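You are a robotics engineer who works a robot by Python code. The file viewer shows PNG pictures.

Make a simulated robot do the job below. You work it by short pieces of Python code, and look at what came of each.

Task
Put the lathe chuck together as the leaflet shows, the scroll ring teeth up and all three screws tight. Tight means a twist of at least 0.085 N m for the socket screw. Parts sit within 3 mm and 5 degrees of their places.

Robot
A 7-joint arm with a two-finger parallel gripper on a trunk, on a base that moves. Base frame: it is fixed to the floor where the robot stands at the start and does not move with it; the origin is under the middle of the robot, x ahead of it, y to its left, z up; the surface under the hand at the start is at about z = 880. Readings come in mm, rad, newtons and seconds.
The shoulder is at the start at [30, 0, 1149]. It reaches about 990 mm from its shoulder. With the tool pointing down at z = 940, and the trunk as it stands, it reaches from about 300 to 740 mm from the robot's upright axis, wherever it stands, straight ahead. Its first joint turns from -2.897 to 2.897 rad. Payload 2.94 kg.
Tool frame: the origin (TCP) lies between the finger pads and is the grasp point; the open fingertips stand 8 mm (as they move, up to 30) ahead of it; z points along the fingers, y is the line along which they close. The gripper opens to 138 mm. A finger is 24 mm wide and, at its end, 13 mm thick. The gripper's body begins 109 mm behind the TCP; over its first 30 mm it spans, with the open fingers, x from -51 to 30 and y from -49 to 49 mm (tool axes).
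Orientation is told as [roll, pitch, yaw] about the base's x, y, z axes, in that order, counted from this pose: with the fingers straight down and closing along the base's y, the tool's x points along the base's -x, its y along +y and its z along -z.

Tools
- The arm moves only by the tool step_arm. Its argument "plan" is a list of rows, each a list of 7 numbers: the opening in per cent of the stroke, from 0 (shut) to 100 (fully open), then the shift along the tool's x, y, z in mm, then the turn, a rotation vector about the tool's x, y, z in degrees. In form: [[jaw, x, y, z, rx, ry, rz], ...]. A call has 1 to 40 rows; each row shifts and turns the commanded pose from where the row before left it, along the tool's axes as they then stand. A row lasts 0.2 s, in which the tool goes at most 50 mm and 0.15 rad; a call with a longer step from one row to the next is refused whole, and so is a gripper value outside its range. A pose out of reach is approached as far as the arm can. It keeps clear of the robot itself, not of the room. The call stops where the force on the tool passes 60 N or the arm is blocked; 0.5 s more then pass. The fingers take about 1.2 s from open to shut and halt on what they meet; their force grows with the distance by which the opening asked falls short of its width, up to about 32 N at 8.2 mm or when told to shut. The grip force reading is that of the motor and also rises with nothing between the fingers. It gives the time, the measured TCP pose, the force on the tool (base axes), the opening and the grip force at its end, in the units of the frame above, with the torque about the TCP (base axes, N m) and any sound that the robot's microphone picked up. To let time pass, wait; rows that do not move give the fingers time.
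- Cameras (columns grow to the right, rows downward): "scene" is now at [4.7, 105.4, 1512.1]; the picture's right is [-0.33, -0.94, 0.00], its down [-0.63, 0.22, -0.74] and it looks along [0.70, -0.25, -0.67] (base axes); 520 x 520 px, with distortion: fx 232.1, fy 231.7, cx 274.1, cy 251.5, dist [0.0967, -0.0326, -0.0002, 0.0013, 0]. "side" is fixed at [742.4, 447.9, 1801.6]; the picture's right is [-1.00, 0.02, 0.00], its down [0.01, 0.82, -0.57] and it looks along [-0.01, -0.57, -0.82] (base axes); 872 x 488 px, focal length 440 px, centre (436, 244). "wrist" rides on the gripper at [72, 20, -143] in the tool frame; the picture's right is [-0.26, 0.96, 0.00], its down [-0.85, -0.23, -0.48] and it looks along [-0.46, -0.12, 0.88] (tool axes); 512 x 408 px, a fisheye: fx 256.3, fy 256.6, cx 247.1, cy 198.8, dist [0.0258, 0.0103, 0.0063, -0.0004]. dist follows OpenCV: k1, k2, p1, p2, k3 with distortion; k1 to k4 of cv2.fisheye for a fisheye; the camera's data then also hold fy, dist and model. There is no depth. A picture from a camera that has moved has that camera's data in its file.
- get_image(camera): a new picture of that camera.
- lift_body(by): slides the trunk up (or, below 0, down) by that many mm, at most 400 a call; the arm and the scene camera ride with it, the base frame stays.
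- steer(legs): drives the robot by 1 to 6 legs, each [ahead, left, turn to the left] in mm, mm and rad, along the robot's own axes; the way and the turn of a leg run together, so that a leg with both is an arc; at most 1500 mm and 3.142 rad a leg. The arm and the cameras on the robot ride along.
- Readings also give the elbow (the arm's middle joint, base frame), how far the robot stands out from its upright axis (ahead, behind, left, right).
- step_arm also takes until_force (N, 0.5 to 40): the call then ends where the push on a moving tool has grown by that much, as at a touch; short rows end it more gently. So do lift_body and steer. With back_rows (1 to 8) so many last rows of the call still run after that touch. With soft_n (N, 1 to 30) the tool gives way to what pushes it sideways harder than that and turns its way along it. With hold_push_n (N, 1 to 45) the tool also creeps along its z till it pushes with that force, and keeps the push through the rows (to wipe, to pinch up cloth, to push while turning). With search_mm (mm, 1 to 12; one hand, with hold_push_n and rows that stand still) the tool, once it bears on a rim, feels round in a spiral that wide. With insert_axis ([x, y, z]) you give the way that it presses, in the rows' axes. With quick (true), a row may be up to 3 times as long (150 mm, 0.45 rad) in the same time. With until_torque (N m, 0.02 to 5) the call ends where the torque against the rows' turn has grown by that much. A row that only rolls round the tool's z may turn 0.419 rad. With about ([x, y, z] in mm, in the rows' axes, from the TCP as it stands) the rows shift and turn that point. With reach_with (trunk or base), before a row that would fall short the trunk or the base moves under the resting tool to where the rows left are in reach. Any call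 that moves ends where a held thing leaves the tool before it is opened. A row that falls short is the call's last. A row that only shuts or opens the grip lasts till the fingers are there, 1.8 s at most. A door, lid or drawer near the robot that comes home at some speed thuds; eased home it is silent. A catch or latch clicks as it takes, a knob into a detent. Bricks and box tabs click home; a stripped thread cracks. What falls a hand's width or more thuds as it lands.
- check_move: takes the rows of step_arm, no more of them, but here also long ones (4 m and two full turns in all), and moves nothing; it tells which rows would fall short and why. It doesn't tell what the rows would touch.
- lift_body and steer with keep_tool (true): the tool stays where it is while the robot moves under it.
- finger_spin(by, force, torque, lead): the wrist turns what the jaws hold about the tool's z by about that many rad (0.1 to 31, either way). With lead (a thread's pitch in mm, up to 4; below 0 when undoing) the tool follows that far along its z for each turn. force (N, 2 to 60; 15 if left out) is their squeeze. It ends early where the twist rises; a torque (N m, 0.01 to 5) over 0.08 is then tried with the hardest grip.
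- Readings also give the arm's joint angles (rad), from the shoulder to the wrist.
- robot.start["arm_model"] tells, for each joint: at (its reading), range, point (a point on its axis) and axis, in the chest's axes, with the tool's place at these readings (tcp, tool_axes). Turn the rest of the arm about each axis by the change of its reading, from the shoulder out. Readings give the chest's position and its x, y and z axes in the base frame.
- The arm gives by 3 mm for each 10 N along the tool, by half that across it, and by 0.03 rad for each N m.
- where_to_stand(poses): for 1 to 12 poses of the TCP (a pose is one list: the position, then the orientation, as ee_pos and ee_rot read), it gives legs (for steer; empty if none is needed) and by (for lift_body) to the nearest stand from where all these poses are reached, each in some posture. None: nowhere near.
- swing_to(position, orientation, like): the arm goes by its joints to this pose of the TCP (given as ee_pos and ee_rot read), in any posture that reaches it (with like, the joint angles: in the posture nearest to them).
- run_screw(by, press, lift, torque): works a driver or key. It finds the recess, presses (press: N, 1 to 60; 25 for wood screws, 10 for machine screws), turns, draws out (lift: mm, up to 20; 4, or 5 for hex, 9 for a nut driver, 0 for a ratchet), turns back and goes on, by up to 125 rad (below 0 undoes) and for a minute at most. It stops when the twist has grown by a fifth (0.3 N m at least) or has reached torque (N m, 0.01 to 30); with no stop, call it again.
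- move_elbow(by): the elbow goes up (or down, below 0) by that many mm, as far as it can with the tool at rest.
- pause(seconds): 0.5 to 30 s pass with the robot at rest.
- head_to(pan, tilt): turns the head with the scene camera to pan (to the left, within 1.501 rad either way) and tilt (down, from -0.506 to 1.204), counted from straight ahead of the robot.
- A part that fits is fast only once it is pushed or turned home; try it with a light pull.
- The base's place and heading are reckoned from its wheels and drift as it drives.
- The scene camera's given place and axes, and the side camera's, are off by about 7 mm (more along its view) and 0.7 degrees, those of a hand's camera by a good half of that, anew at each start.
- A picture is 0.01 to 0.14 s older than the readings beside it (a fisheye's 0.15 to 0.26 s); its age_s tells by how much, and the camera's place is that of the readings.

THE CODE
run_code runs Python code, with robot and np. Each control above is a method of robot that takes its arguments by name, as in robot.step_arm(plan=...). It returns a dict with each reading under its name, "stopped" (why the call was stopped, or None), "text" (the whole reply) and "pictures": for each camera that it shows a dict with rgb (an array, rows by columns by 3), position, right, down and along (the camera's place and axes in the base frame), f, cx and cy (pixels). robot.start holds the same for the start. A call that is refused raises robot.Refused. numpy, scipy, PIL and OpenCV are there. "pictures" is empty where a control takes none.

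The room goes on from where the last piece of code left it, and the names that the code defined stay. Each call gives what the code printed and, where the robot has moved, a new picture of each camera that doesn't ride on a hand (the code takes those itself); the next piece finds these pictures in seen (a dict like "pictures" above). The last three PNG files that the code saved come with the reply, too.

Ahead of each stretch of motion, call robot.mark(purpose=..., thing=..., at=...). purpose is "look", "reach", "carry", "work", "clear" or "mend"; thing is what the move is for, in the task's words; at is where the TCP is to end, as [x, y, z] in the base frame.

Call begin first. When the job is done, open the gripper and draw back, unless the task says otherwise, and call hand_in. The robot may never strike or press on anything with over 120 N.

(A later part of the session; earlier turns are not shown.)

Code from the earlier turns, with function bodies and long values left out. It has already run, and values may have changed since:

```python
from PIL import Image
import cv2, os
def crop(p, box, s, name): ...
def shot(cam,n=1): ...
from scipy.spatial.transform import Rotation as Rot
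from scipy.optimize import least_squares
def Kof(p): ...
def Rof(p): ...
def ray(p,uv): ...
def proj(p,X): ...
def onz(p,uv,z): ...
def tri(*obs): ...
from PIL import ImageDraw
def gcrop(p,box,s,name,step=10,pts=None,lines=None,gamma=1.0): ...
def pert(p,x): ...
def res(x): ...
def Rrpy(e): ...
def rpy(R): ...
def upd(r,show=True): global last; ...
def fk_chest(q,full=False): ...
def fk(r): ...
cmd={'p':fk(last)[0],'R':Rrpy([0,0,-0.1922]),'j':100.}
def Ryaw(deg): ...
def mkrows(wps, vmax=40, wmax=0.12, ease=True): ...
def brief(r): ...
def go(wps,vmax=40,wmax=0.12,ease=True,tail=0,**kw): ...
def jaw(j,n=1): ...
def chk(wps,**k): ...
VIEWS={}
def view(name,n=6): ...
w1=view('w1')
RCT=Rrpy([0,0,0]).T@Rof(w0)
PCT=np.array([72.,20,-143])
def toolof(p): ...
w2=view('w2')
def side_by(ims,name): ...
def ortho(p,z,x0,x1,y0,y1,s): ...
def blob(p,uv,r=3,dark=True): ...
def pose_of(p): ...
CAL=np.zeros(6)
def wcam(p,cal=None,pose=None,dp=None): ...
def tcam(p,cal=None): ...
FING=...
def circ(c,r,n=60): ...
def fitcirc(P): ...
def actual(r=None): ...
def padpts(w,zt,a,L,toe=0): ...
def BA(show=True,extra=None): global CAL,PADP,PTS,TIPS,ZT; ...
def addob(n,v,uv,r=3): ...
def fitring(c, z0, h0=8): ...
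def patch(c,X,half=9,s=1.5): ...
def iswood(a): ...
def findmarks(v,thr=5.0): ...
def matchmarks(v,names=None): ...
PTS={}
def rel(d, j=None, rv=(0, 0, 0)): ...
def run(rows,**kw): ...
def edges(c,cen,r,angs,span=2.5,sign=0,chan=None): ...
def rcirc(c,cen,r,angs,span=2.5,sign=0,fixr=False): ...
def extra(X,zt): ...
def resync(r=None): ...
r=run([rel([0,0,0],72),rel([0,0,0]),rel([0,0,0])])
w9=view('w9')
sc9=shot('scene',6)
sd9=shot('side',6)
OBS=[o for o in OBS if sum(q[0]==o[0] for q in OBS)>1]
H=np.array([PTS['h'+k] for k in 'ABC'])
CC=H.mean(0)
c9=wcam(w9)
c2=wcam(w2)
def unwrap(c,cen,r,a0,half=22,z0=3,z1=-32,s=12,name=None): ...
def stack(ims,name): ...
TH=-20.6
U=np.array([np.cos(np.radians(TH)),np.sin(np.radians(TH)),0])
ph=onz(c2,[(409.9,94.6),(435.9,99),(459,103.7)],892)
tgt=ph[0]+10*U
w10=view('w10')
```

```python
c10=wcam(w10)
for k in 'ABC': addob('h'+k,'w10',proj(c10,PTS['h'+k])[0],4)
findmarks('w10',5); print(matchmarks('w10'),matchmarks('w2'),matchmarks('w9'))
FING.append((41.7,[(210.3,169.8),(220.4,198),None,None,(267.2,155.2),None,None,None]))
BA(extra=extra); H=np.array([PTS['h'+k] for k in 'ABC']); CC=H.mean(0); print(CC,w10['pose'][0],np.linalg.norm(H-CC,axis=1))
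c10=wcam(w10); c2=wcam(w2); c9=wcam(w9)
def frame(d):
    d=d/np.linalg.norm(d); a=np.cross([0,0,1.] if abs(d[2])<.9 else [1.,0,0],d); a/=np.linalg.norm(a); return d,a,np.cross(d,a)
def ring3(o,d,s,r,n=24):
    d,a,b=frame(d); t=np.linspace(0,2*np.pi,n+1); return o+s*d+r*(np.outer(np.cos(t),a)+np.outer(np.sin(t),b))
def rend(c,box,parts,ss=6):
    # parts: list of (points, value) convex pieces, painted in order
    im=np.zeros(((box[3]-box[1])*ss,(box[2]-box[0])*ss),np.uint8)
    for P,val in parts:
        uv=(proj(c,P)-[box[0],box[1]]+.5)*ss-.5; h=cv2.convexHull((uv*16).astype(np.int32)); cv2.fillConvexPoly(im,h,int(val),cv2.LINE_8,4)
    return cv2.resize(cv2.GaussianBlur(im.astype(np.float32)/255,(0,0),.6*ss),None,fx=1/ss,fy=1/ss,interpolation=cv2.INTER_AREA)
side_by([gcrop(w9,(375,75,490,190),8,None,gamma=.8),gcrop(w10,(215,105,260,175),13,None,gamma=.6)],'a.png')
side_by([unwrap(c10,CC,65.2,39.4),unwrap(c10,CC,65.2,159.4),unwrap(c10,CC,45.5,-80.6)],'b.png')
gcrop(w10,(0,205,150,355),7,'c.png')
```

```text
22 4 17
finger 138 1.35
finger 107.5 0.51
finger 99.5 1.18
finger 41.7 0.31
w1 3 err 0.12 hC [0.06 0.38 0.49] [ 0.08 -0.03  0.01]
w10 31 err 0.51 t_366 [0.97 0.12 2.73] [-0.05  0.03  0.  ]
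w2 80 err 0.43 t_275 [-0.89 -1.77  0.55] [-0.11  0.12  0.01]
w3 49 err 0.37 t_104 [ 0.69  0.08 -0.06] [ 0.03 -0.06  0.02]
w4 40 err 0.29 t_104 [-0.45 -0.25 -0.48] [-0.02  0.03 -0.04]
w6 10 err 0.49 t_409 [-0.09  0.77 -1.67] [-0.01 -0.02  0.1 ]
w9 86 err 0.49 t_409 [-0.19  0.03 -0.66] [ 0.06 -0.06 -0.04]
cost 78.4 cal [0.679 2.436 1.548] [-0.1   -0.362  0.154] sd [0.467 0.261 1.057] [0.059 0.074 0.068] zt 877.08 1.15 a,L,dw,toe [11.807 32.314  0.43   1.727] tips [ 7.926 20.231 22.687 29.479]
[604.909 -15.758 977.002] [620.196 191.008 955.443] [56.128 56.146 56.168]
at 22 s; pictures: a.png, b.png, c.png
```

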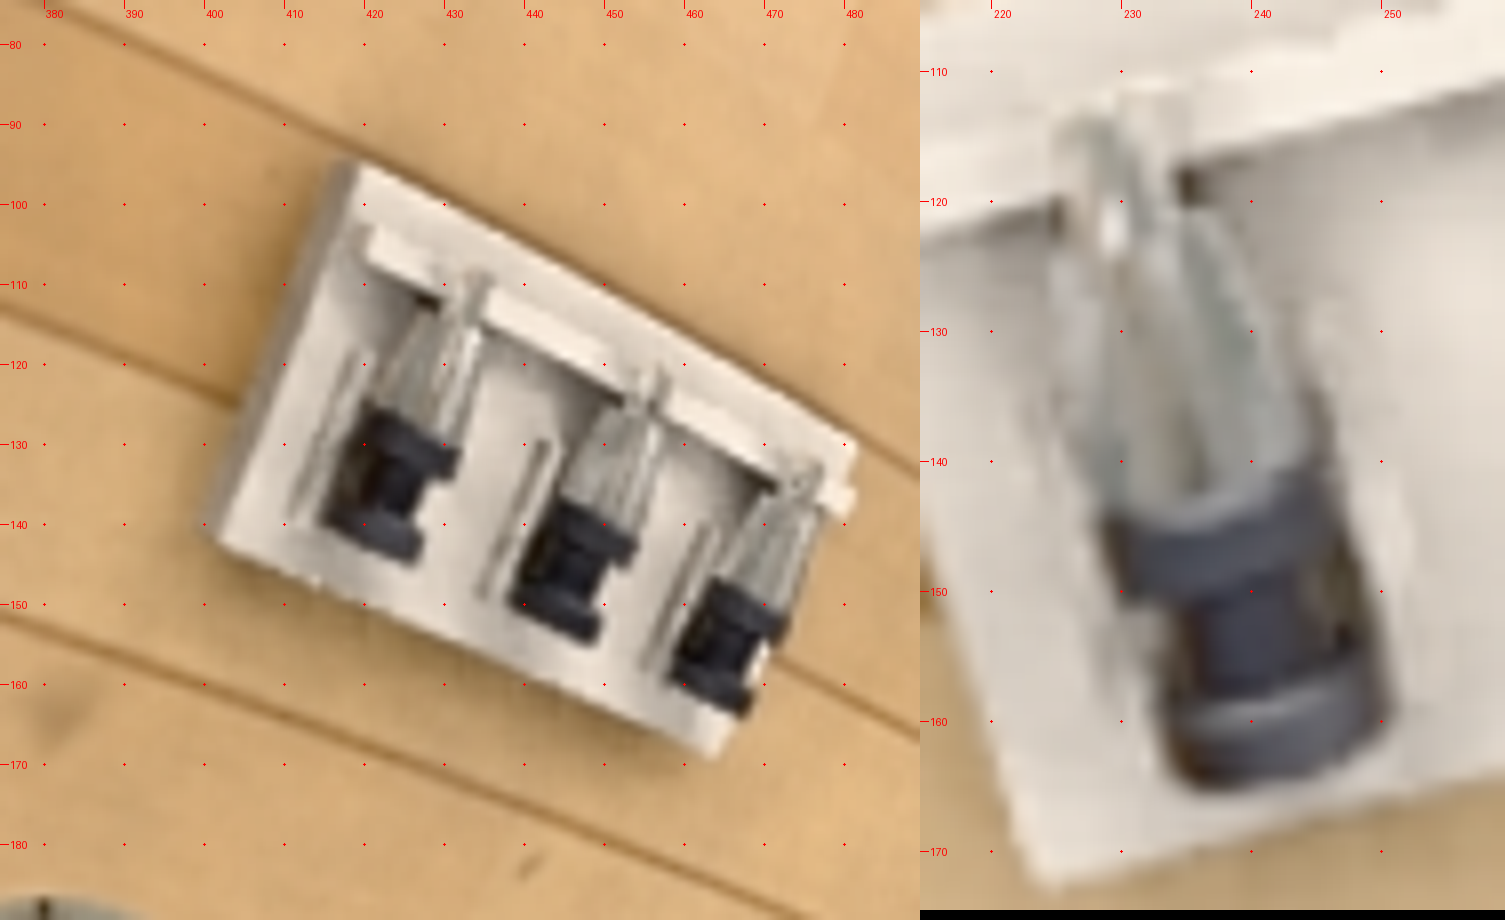

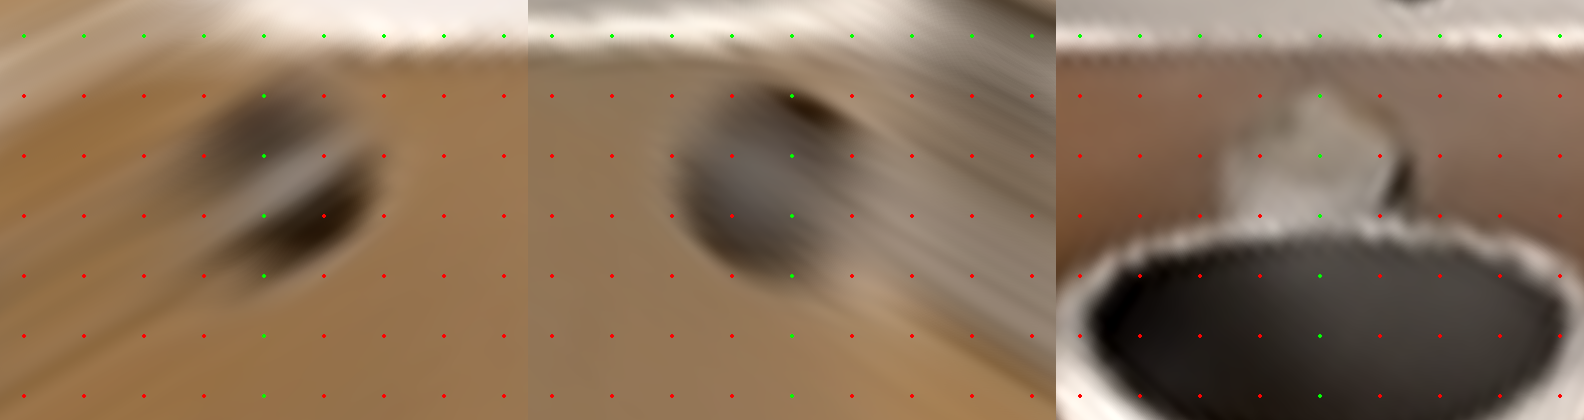

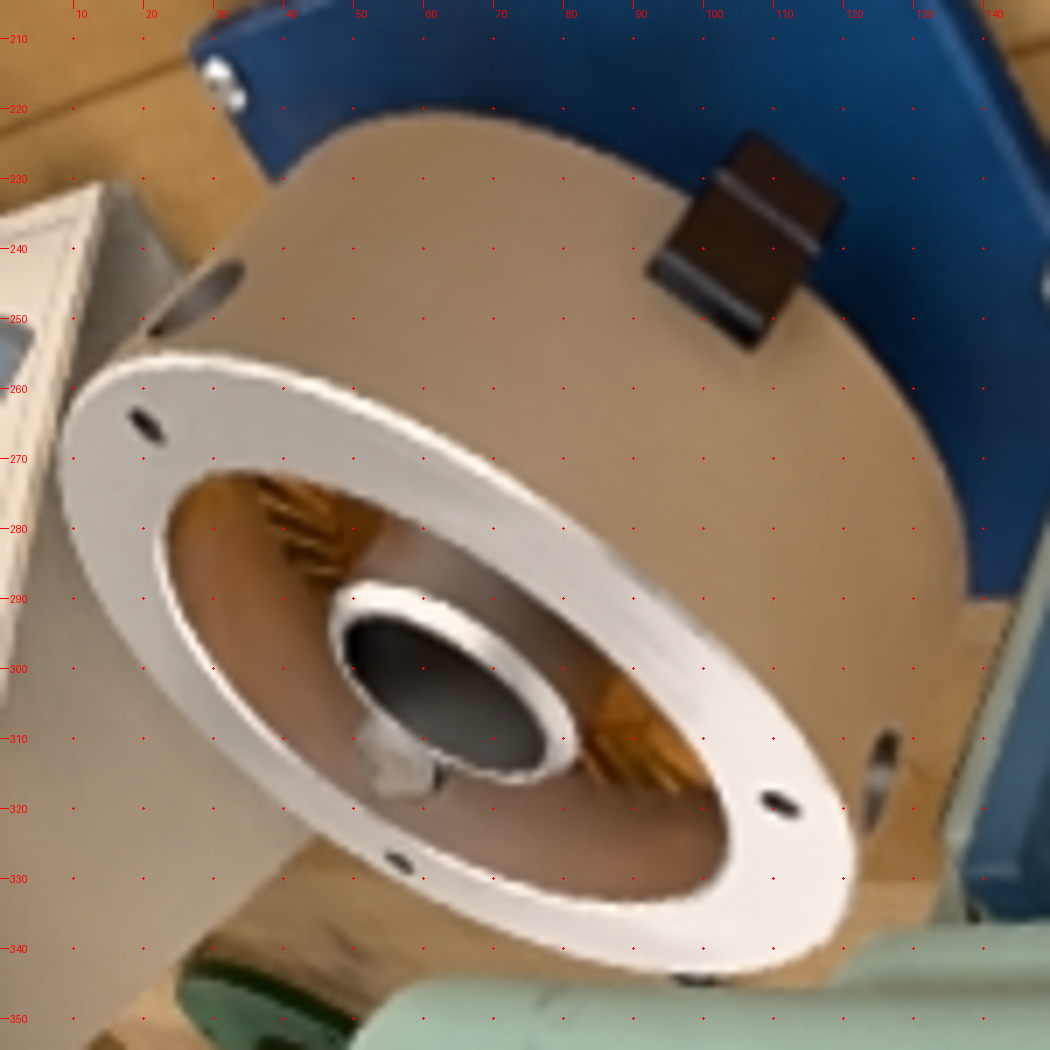

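```python
import time
from scipy.sparse import lil_matrix
CAL=np.r_[CAL[:6],0,0,0]
def wcam(p,cal=None,pose=None,dp=None):
    cal=CAL if cal is None else cal
    t,R=pose if pose is not None else p.get('pose',None) or pose_of(p)
    if dp is not None: t=t+dp[:3]; R=Rot.from_rotvec(dp[3:]).as_matrix()@R
    Rc=R@Rot.from_rotvec(cal[3:6]).as_matrix()@RCT; q=dict(p); q['position']=t+R@(PCT+cal[:3]); q['right'],q['down'],q['along']=Rc.T
    q['f']=p['f']*(1+cal[6]); q['fy']=p['fy']*(1+cal[6]); q['cx']=p['cx']+cal[7]; q['cy']=p['cy']+cal[8]; return q
def BA(show=True,extra=extra,sf=1e-5,sc=1e-3,sp=.6):
    global CAL,PTS,ZT,TIPS,PADP,CC
    O=[o for o in OBS if sum(q[0]==o[0] for q in OBS)>1]
    vs=sorted({o[1] for o in O}); ns=sorted({o[0] for o in O if not o[0].startswith('t_')}); ts=sorted({o[0] for o in O if o[0].startswith('t_')}); base={v:pose_of(VIEWS[v]) for v in vs}
    def init(n):
        if n in PTS: return PTS[n]
        return tri(*[(wcam(VIEWS[v]),uv) for k,v,uv in O if k==n])[0]
    nf=len(FING); x0=np.r_[CAL,ZT,12,33,0,1.7,[30-22*(f[0]/138)**3 for f in FING],np.zeros(6*len(vs)),np.ravel([init(n) for n in ns])]; o=14+nf
    byv={v:([ns.index(k) for k,vv,uv in O if vv==v and k in ns],np.array([uv for k,vv,uv in O if vv==v and k in ns])) for v in vs}
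    byt={v:([ts.index(k) for k,vv,uv in O if vv==v and k in ts],np.array([uv for k,vv,uv in O if vv==v and k in ts])) for v in vs}
    def res(x,rep=False):
        cal=x[:9]; zt,a,L,dw,toe=x[9:14]; tips=x[14:o]; dp=x[o:o+6*len(vs)].reshape(-1,6); X=x[o+6*len(vs):].reshape(-1,3); r=[]
        tc=tcam(w2,cal)
        for (w,uv),z in zip(FING,tips):
            m=[i for i,u in enumerate(uv) if u is not None]; e=proj(tc,padpts(w+dw,z,a,L,toe)[m])-np.array([uv[i] for i in m]); r.append(e.ravel()/.8)
        cs={v:wcam(VIEWS[v],cal,base[v],d) for v,d in zip(vs,dp)}; T=np.zeros((len(ts),3)); Wt=np.zeros(len(ts))
        for v in vs:
            if len(byt[v][0]):
                P=onz(cs[v],byt[v][1],zt).reshape(-1,3); wgt=1/np.linalg.norm(P-cs[v]['position'],axis=1)**3; T[byt[v][0]]+=P*wgt[:,None]; Wt[byt[v][0]]+=wgt
        T/=Wt[:,None]
        for v,d in zip(vs,dp):
            es=[proj(cs[v],A[b[v][0]])-b[v][1] for A,b in((X,byv),(T,byt)) if len(b[v][0])]; e=np.concatenate(es); r.append(e.ravel()/.3); r.append(np.r_[d[:3]/sp,d[3:]/.0013])
            if rep: print(v,len(e),'err',np.abs(e).max().round(2),d[:3].round(2),np.degrees(d[3:]).round(2))
        r.append(np.r_[cal[:3]/3,cal[3:6]/.005,cal[6]/sf,cal[7:]/sc,(tips[0]-8)/.4,dw/.7,(a-12)/1])
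        if extra: r.append(extra(dict(zip(ns,X)),zt))
        return np.concatenate(r)
    s=least_squares(res,x0,x_scale='jac',max_nfev=15); x=s.x; sd=np.sqrt(np.diag(np.linalg.inv(s.jac.T@s.jac)))
    CAL=x[:9].copy(); ZT=x[9]; TIPS=x[14:o]; PTS=dict(zip(ns,x[o+6*len(vs):].reshape(-1,3))); PADP=x[10:14]
    for v,d in zip(vs,x[o:o+6*len(vs)].reshape(-1,6)): VIEWS[v]['pose']=(base[v][0]+d[:3],Rot.from_rotvec(d[3:]).as_matrix()@base[v][1])
    if show: res(x,True)
    H=np.array([PTS['h'+k] for k in 'ABC']); CC=H.mean(0)
    print('cost',round(s.cost,1),'cal',CAL[:3],np.degrees(CAL[3:6]),CAL[6:],'sd',sd[:3],np.degrees(sd[3:6]),sd[6:9],'zt',round(ZT,2),sd[9].round(2),'pad',PADP,'tips',TIPS,'CC',CC,np.linalg.norm(H-CC,axis=1).mean())
OBS=[o for o in OBS if o[1] not in('w6','w7')]
t=time.time(); BA(sf=.02,sc=2); print(time.time()-t); CAL[6:]=0; BA()
```

```text
w1 3 err 0.14 [-0.03  0.42  0.43] [ 0.07 -0.02  0.02]
w10 31 err 0.33 [1.04 0.17 2.03] [-0.04  0.04  0.03]
w2 80 err 0.45 [-0.91 -1.35 -0.02] [-0.13  0.1   0.01]
w3 49 err 0.38 [ 0.63  0.32 -0.41] [ 0.04 -0.06  0.05]
w4 40 err 0.27 [-0.54 -0.02 -0.8 ] [-0.01  0.03 -0.01]
w9 79 err 0.43 [-0.19  0.46 -1.22] [ 0.05 -0.08 -0.04]
cost 70.8 cal [0.516 2.513 1.759] [-0.01  -0.374  0.219] [-0.001 -0.308  0.23 ] sd [0.474 0.267 0.907] [0.138 0.148 0.093] [0.002 0.766 0.685] zt 876.81 0.99 pad [11.794 32.366  0.447  1.714] tips [ 7.972 20.312 22.746 29.581] CC [604.815 -15.323 976.577] 56.10791164532145
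0.29567909240722656
w1 3 err 0.15 [-0.07  0.49  0.48] [ 0.08 -0.02  0.03]
w10 31 err 0.33 [1.04 0.13 2.03] [-0.05  0.04  0.01]
w2 80 err 0.45 [-0.91 -1.37  0.01] [-0.12  0.1   0.02]
w3 49 err 0.38 [ 0.64  0.34 -0.46] [ 0.03 -0.06  0.04]
w4 40 err 0.27 [-0.5  -0.   -0.87] [-0.01  0.03 -0.02]
w9 79 err 0.42 [-0.19  0.41 -1.2 ] [ 0.06 -0.08 -0.03]
cost 71.3 cal [0.663 2.531 1.615] [-0.079 -0.358  0.179] [-0. -0.  0.] sd [0.441 0.246 0.885] [0.054 0.069 0.064] [0.    0.001 0.001] zt 876.7 0.98 pad [11.796 32.347  0.429  1.728] tips [ 7.975 20.314 22.748 29.563] CC [604.879 -15.378 976.469] 56.12199243457715
at 22 s; pictures: none, as the robot has not moved
```

```python
r=upd(robot.pause(seconds=0.5),False); brief(r)
w11=view('w11'); print(pose_of(w11)[0],pose_of(w10)[0])
for u in [(333.7,175),(111,319.3),(20.5,265),(223,279.7)]: print(blob(w10,u,5),blob(w11,u,5))
```

```text
t 22.4 stop: None | cmd [621.8 190.2 955. ] [  0.    0.  -20.6] | ee [620.9, 191.1, 953.5] [ -0.1  -0.1 -20.5] | fk [619.8 191.6 953.6] [  0.1  -0.1 -20.5]
   F [0.8, 0.3, -0.6] T [0.0, 0.0, -0.02] w 41.7 g 0.0 q [-0.925, 0.588, -0.164, 1.709, 0.119, 0.852, 0.876] trunk [-370.0, 84.0] chest [171.4, -96.8, 1148.5]
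    {'mean force': [-0.16, 0.24, 0.63]}
[620.401 190.779 954.359] [619.227 190.884 952.711]
[333.692 175.036] [334.83 176.39]
[110.868 319.43 ] [109.848 323.463]
[ 20.462 265.36 ] [ 18.059 269.13 ]
[222.93  280.057] [222.804 282.302]
at 22 s; pictures: scene, side
```

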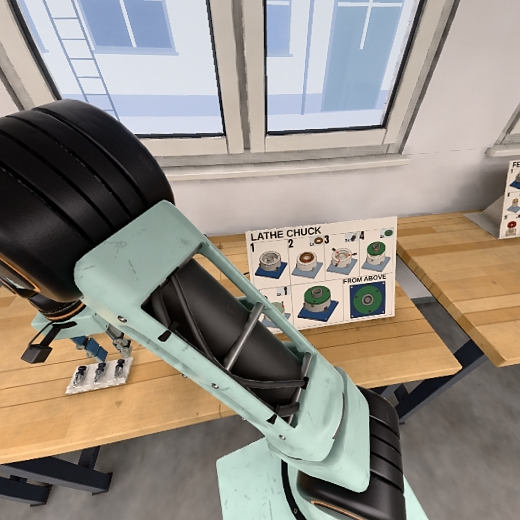

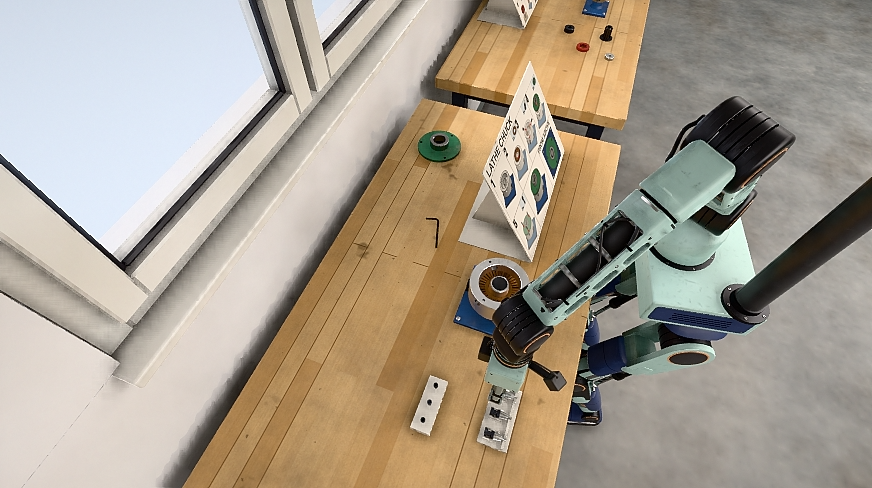

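```python
LAG={'w1':3,'w2':3,'w3':3,'w4':3,'w10':4}
def BA(show=True,extra=extra,sf=1e-5,sc=1e-3,sp=.6):
    global CAL,PTS,ZT,TIPS,PADP,CC
    from collections import Counter
    cnt=Counter(o[0] for o in OBS); O=[o for o in OBS if cnt[o[0]]>1]
    vs=sorted({o[1] for o in O}); ns=sorted({o[0] for o in O if not o[0].startswith('t_')}); ts=sorted({o[0] for o in O if o[0].startswith('t_')}); base={v:pose_of(VIEWS[v]) for v in vs}
    def init(n):
        if n in PTS: return PTS[n]
        return tri(*[(wcam(VIEWS[v]),uv) for k,v,uv in O if k==n])[0]
    nf=len(FING); x0=np.r_[CAL,ZT,12,33,0,1.7,[30-22*(f[0]/138)**3 for f in FING],np.zeros(6*len(vs)),np.ravel([init(n) for n in ns])]; o=14+nf
    byv={v:([ns.index(k) for k,vv,uv in O if vv==v and k in ns],np.array([uv for k,vv,uv in O if vv==v and k in ns])) for v in vs}
    byt={v:([ts.index(k) for k,vv,uv in O if vv==v and k in ts],np.array([uv for k,vv,uv in O if vv==v and k in ts])) for v in vs}
    def res(x,rep=False):
        cal=x[:9]; zt,a,L,dw,toe=x[9:14]; tips=x[14:o]; dp=x[o:o+6*len(vs)].reshape(-1,6); X=x[o+6*len(vs):].reshape(-1,3); r=[]
        tc=tcam(w2,cal)
        for (w,uv),z in zip(FING,tips):
            m=[i for i,u in enumerate(uv) if u is not None]; e=proj(tc,padpts(w+dw,z,a,L,toe)[m])-np.array([uv[i] for i in m]); r.append(e.ravel()/.8)
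        cs={v:wcam(VIEWS[v],cal,base[v],d) for v,d in zip(vs,dp)}; T=np.zeros((len(ts),3)); Wt=np.zeros(len(ts))
        for v in vs:
            if len(byt[v][0]):
                P=onz(cs[v],byt[v][1],zt).reshape(-1,3); wgt=1/np.linalg.norm(P-cs[v]['position'],axis=1)**3; T[byt[v][0]]+=P*wgt[:,None]; Wt[byt[v][0]]+=wgt
        T/=Wt[:,None]
        for v,d in zip(vs,dp):
            es=[proj(cs[v],A[b[v][0]])-b[v][1] for A,b in((X,byv),(T,byt)) if len(b[v][0])]; e=np.concatenate(es); r.append(e.ravel()/.3); r.append(np.r_[d[:3]/LAG.get(v,sp),d[3:]/(.002 if v in LAG else .0013)])
            if rep: print(v,len(e),'err',np.abs(e).max().round(2),d[:3].round(2),np.degrees(d[3:]).round(2))
        r.append(np.r_[cal[:3]/3,cal[3:6]/.005,cal[6]/sf,cal[7:]/sc,(tips[0]-8)/.4,dw/.7,(a-12)/1])
        if extra: r.append(extra(dict(zip(ns,X)),zt))
        return np.concatenate(r)
    s=least_squares(res,x0,x_scale='jac',max_nfev=15); x=s.x; sd=np.sqrt(np.diag(np.linalg.inv(s.jac.T@s.jac)))
    CAL=x[:9].copy(); ZT=x[9]; TIPS=x[14:o]; PTS=dict(zip(ns,x[o+6*len(vs):].reshape(-1,3))); PADP=x[10:14]
    for v,d in zip(vs,x[o:o+6*len(vs)].reshape(-1,6)): VIEWS[v]['pose']=(base[v][0]+d[:3],Rot.from_rotvec(d[3:]).as_matrix()@base[v][1])
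    if show: res(x,True)
    H=np.array([PTS['h'+k] for k in 'ABC']); CC=H.mean(0)
    print('cost',round(s.cost,1),'cal',CAL[:3],np.degrees(CAL[3:6]),'sd',sd[:3],np.degrees(sd[3:6]),'zt',round(ZT,2),sd[9].round(2),'pad',PADP,'tips',TIPS,'CC',CC,np.linalg.norm(H-CC,axis=1).mean().round(2),np.degrees(np.arctan2(*(H-CC)[:,[1,0]].T)))
c11=wcam(w11)
for k in 'ABC': addob('h'+k,'w11',proj(c11,PTS['h'+k])[0],4)
print(matchmarks('w11')); BA()
c11=wcam(w11); c2=wcam(w2); c9=wcam(w9)
def dirv(a,e=0): a,e=np.radians([a,e]); return np.array([np.cos(a)*np.cos(e),np.sin(a)*np.cos(e),np.sin(e)])
def headparts(o,d,r,L,g0=4.5,g1=14,rg=5):
    cy=lambda a,b,ra,rb=None:np.r_[ring3(o,d,a,ra),ring3(o,d,b,rb or ra)]
    return [(cy(0,g0,r),255),(cy(g0,g1,rg),255),(cy(g1,L,r),255),(cy(L,L+16,r-.3,4.5),0)]
def darkness(c,box):
    g=c['rgb'][box[1]:box[3],box[0]:box[2]].astype(float).mean(2); return np.clip((165-g)/(165-70),0,1)
def fitheads(cs,o0s,a0=159.4):
    boxes=[[ (lambda u:(int(u[0])-17,int(u[1])-18,int(u[0])+17,int(u[1])+18))(proj(c,o+10*dirv(a0))[0]) for c in cs] for o in o0s]; n=len(o0s)
    def res(x):
        out=[]
        for i in range(n):
            for c,b in zip(cs,boxes[i]): out.append((rend(c,b,headparts(np.r_[x[2*i:2*i+2],x[2*n]],dirv(a0),*x[2*n+1:]))-darkness(c,b)).ravel())
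        return np.concatenate(out)
    x0=np.r_[np.ravel([o[:2] for o in o0s]),o0s[0][2],8,20,4.5,14,5]
    s=least_squares(lambda d:res(x0+d-100),np.full(len(x0),100.),diff_step=.002,max_nfev=30); return x0+s.x-100,s.cost
x,cst=fitheads([c11,c2,c9],[p+10*U for p in ph]); print(x,cst)
PIN=[np.r_[x[2*i:2*i+2],x[6]] for i in range(3)]
L=lambda c:[proj(c,ring3(o,-U,s,r)) for o in PIN for s,r in((0,x[7]),(x[8],x[7]),(x[8]+16,4.8),(x[8]+24,3))]
gcrop(w11,(200,80,380,180),8,'a.png',lines=L(c11),gamma=.7); gcrop(w9,(395,90,490,175),11,'b.png',lines=L(c9),gamma=.7)
print(tri((c11,(203.3,109.5)),(c9,(419.2,94.2))),tri((c11,(224,174.5)),(c9,(401.8,142))))
```

```text
65
w1 3 err 0.07 [0.01 1.39 1.75] [ 0.02 -0.01  0.01]
w10 43 err 0.29 [1.42 0.25 4.66] [-0.13  0.04  0.02]
w11 68 err 0.55 [ 0.01 -0.05 -0.74] [ 0.04 -0.05  0.04]
w2 86 err 0.43 [-0.49 -1.85  1.84] [-0.11  0.18  0.03]
w3 53 err 0.38 [ 0.28 -0.36  1.17] [ 0.03 -0.06  0.01]
w4 43 err 0.27 [-0.9  -0.62  0.82] [-0.04  0.04 -0.06]
w6 4 err 0.24 [-0.14  0.04 -0.14] [-0.02  0.01 -0.02]
w9 79 err 0.37 [0.14 0.06 0.56] [ 0.07 -0.05 -0.02]
cost 69.4 cal [0.57  2.298 1.543] [-0.189 -0.333  0.242] sd [0.447 0.273 0.891] [0.054 0.055 0.09 ] zt 878.77 1.09 pad [11.789 32.406  0.421  1.691] tips [ 7.973 20.317 22.752 29.627] CC [605.008 -15.669 978.819] 55.99 [167.559  47.576 -72.474]
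[621.412 189.814 635.849 229.075 650.913 268.021 892.988   8.179  26.635
   8.582  10.744   6.002] 491.28007760026185
(array([565.774, 190.149, 884.183]), [0.42, 0.42]) (array([621.529, 168.697, 886.224]), [0.38, 0.38])
at 22 s; pictures: a.png, b.png
```

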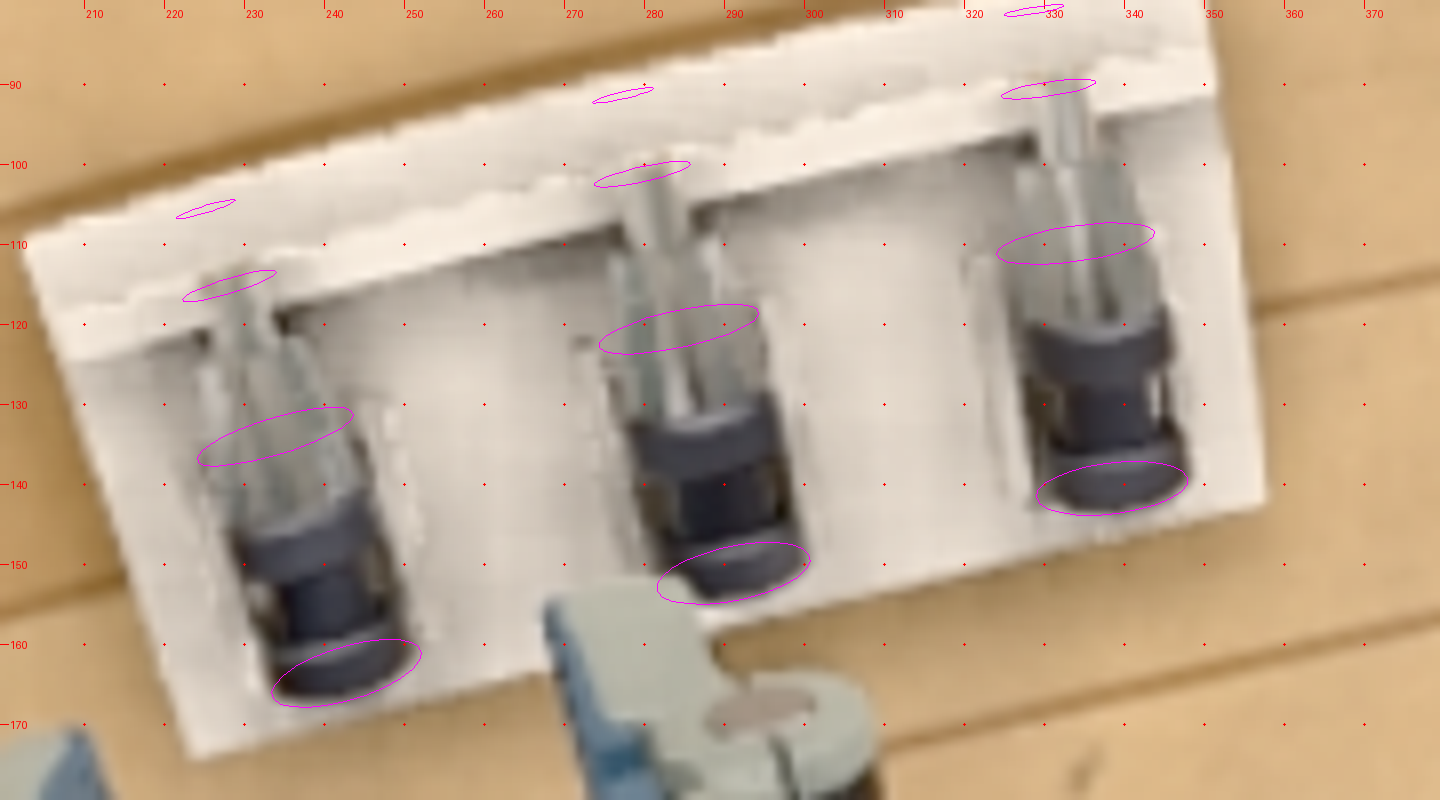

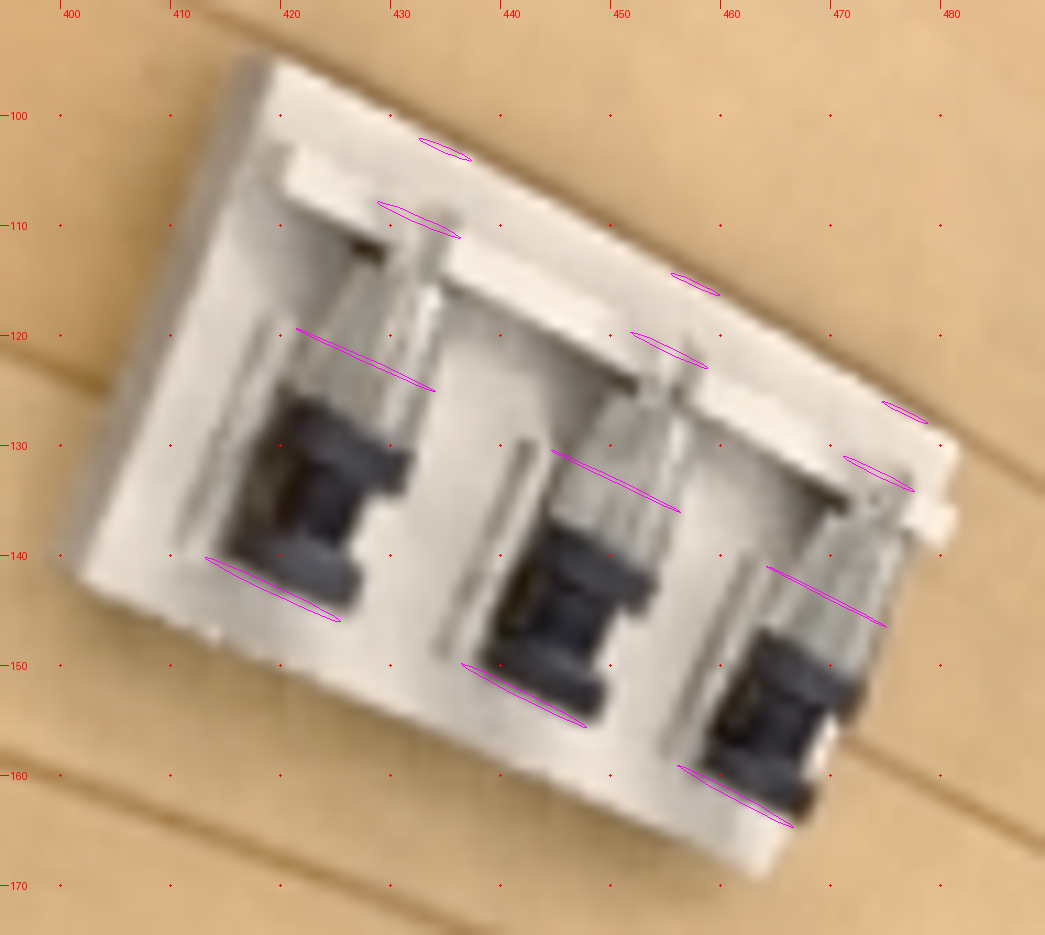

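```python
print(w11['rgb'][148,222:256].mean(1).round(), w11['rgb'][125:170,238].mean(1).round())
def darkness(c,box,hi=125,lo=65):
    g=c['rgb'][box[1]:box[3],box[0]:box[2]].astype(float).mean(2); return np.clip((hi-g)/(hi-lo),0,1)
darkness.__defaults__=(100,55)
x,cst=fitheads([c11,c2,c9],[p+[0,0,1.5] for p in PIN]); print(x,cst)
PIN=[np.r_[x[2*i:2*i+2],x[6]] for i in range(3)]
L=lambda c:[proj(c,ring3(o,-U,s,r)) for o in PIN for s,r in((0,x[7]),(x[8],x[7]),(35,4.8),(42,3))]
gcrop(w11,(200,80,380,180),8,'a.png',lines=L(c11),gamma=.7); gcrop(w9,(395,90,490,175),11,'b.png',lines=L(c9),gamma=.7)
stack([(side_by([unwrap(c11,CC,64.7,39.4),unwrap(c11,CC,64.7,159.4),unwrap(c11,CC,45.2,-80.6)],'c.png'),Image.open('c.png').copy())[1],(side_by([unwrap(c9,CC,45.2,39.4),unwrap(c9,CC,45.2,-80.6),unwrap(wcam(w1),CC,64.7,-80.6)],'c.png'),Image.open('c.png').copy())[1]],'c.png')
print('outer',rcirc(c9,CC-[0,0,.5],64.7,np.r_[-60:60:3,120:250:3]),'pocket',rcirc(c9,CC-[0,0,1],45.7,np.r_[0:360:3]))
```

```text
[171. 170. 168. 161. 162. 140.  84.  31.  23.  30.  36.  39.  39.  39.
  45.  50.  52.  53.  54.  52.  52.  48.  44.  44.  46.  36.  64. 128.
 172. 166. 159. 156. 164. 170.] [120. 116. 116. 113. 103.  95.  95.  97.  99. 104. 101. 101.  98.  98.
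 101. 100.  96.  94. 101. 103.  87.  60.  51.  52.  54.  53.  42.  22.
  21.  22.  22.  20.  20.  19.  18.  39.  68.  64.  26.  21.  20.  21.
  65. 123. 140.]
[620.59  190.013 635.21  229.235 650.324 268.182 893.506   7.675  19.003
   7.346  12.708   7.347] 175.1344905008046
outer (array([604.734, -15.493, 978.319]), 64.72, 0.13, 84) pocket (array([604.825, -15.598, 977.819]), 45.77, 0.14, 120)
at 22 s; pictures: a.png, b.png, c.png
```

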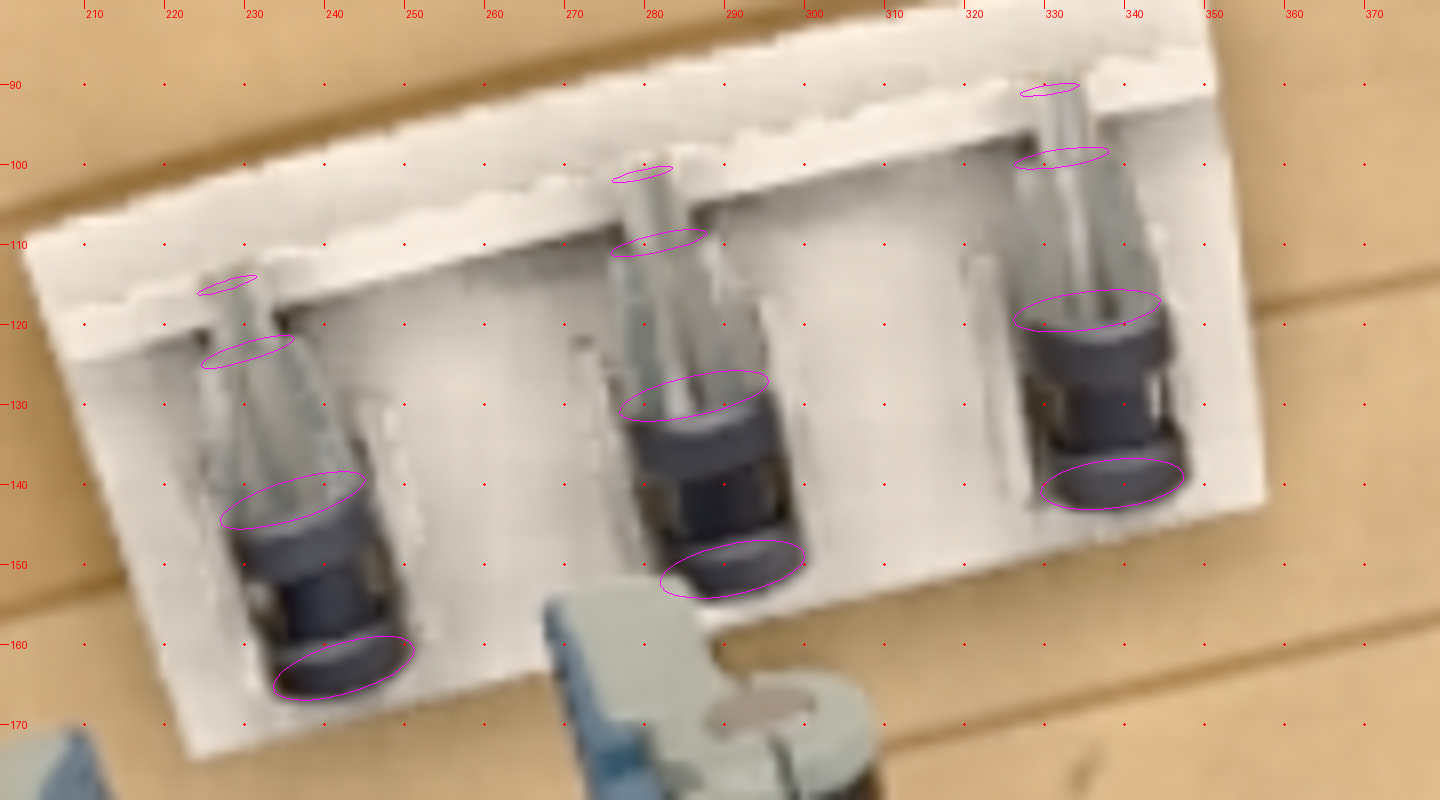

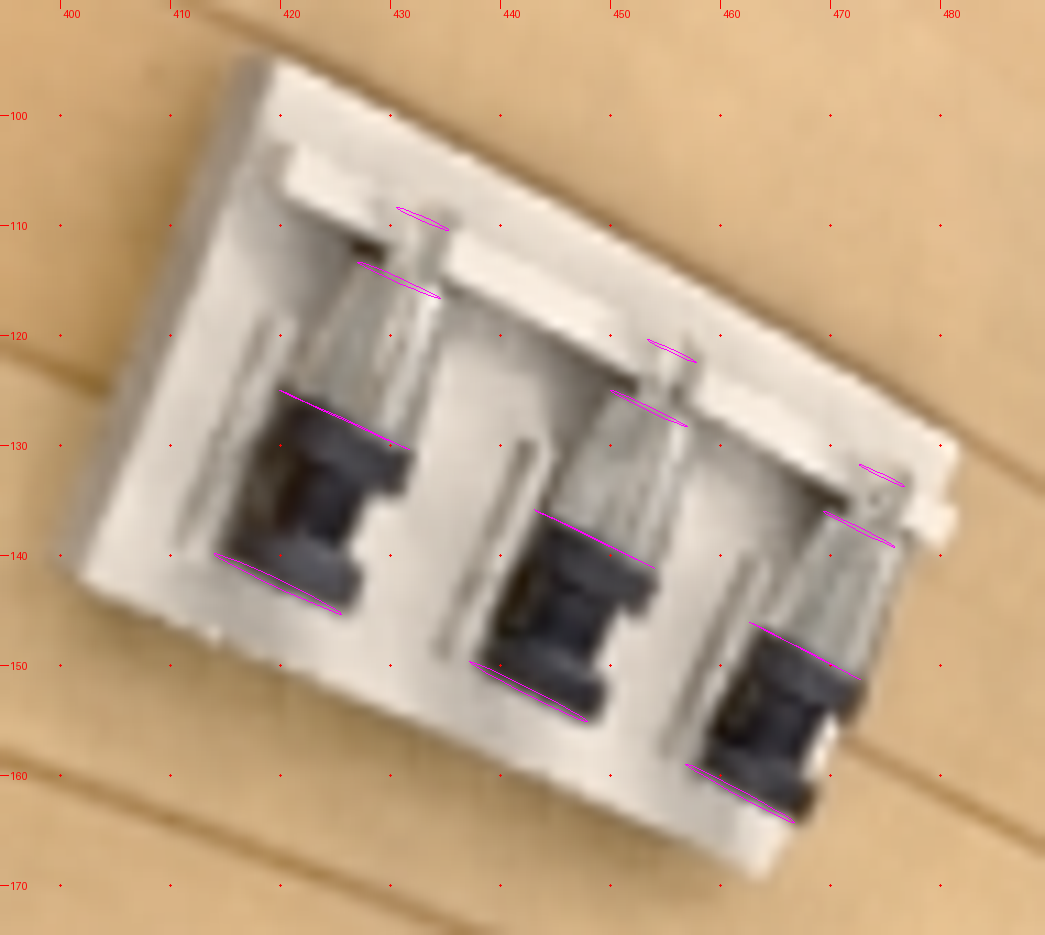

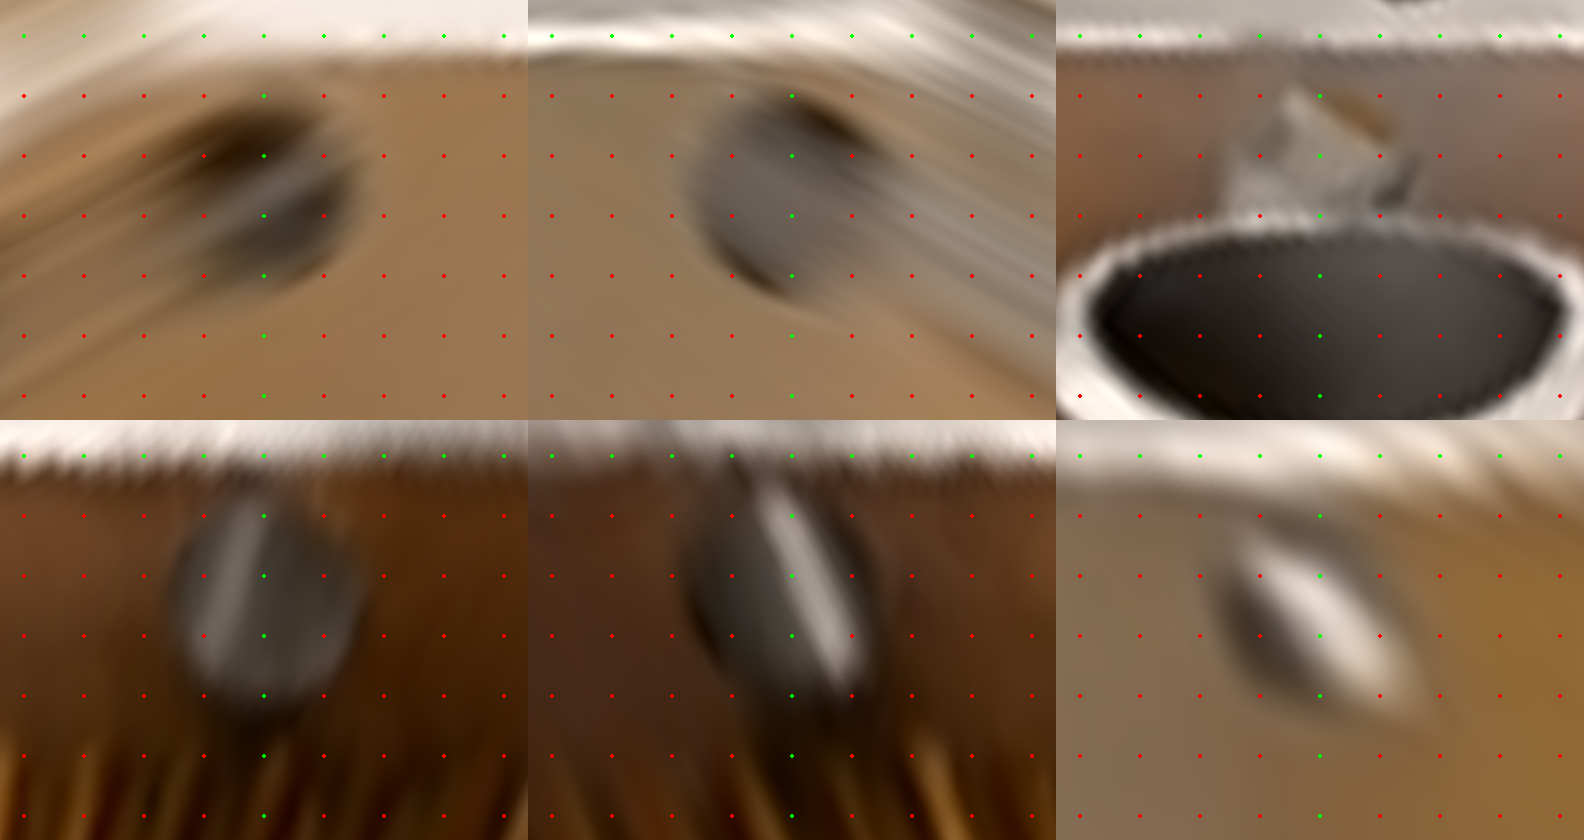

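```python
def settle(n=3): return [rel([0,0,0]) for _ in range(n)]
def locate(name,holes=True,ba=True,show=False):
    w=view(name); c=wcam(w); k=matchmarks(name)
    if holes:
        for h in 'ABC':
            uv=proj(c,PTS['h'+h])[0]
            if 8<uv[0]<503 and 8<uv[1]<399:
                rr=int(round(3.2*256/np.linalg.norm(PTS['h'+h]-c['position'])))+1
                g=w['rgb'].astype(float); ringp=proj(c,circ(PTS['h'+h],6.,16)).round().astype(int).clip(0,[511,407]); v=g[ringp[:,1],ringp[:,0]]
                if v.mean(1).min()>110 and np.abs(v[:,0]-v[:,2]).max()<35 and v.mean(1).std()<15:
                    b=blob(w,uv,rr)
                    if np.linalg.norm(b-uv)<4: OBS.append(('h'+h,name,tuple(b))); k=(k,h)
    if ba: BA(show=show)
    p0=pose_of(w); ps=w.get('pose',p0); print(name,'marks',k,'read',p0[0].round(2),'fit',ps[0].round(2),np.degrees(rpy(ps[1])).round(2)); w['pose']=ps; return w
tgt=PIN[0]+3*U; tgt[2]=919.8; d=tgt-w11['pose'][0]; print(d)
go([(cmd['p']+d*[1,1,.6],Ryaw(-21),22),(cmd['p']+d,None,19)],vmax=16,tail=3)
w12=locate('w12'); c12=wcam(w12)
gcrop(w12,(190,95,310,215),9,'a.png',lines=L(c12)[:4],gamma=.7)
Image.fromarray(ortho(c12,894,565,645,160,300,10)).save('b.png')
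```

```text
[  2.984  -1.772 -33.818]
t 24.1 stop: None | cmd [624.8 188.4 921.2] [  0.   0. -21.] | ee [625.2, 189.2, 921.1] [  0.1  -0.1 -21.1] | fk [623.4 189.9 920.3] [  0.   -0.1 -20.9]
   F [-0.3, 0.0, -0.1] T [-0.04, -0.04, 0.0] w 26.7 g 0.0 q [-0.911, 0.649, -0.155, 1.716, 0.131, 0.785, 0.867] trunk [-370.0, 84.0] chest [171.4, -96.8, 1148.5]
    {'mean force': [0.24, -0.1, 0.15], "joints allow a turn about the tool's z of": [2.793, -4.712]}
cost 87.2 cal [0.522 2.272 1.659] [-0.198 -0.342  0.255] sd [0.441 0.259 0.888] [0.049 0.05  0.086] zt 878.48 0.98 pad [11.779 32.391  0.351  1.673] tips [ 7.971 20.291 22.721 29.569] CC [605.277 -15.67  978.653] 56.09 [167.551  47.565 -72.483]
w12 marks 57 read [624.92 189.44 921.36] fit [624.55 188.8  920.87] [  0.03  -0.12 -20.97]
at 24 s; pictures: scene, side, a.png, b.png
```

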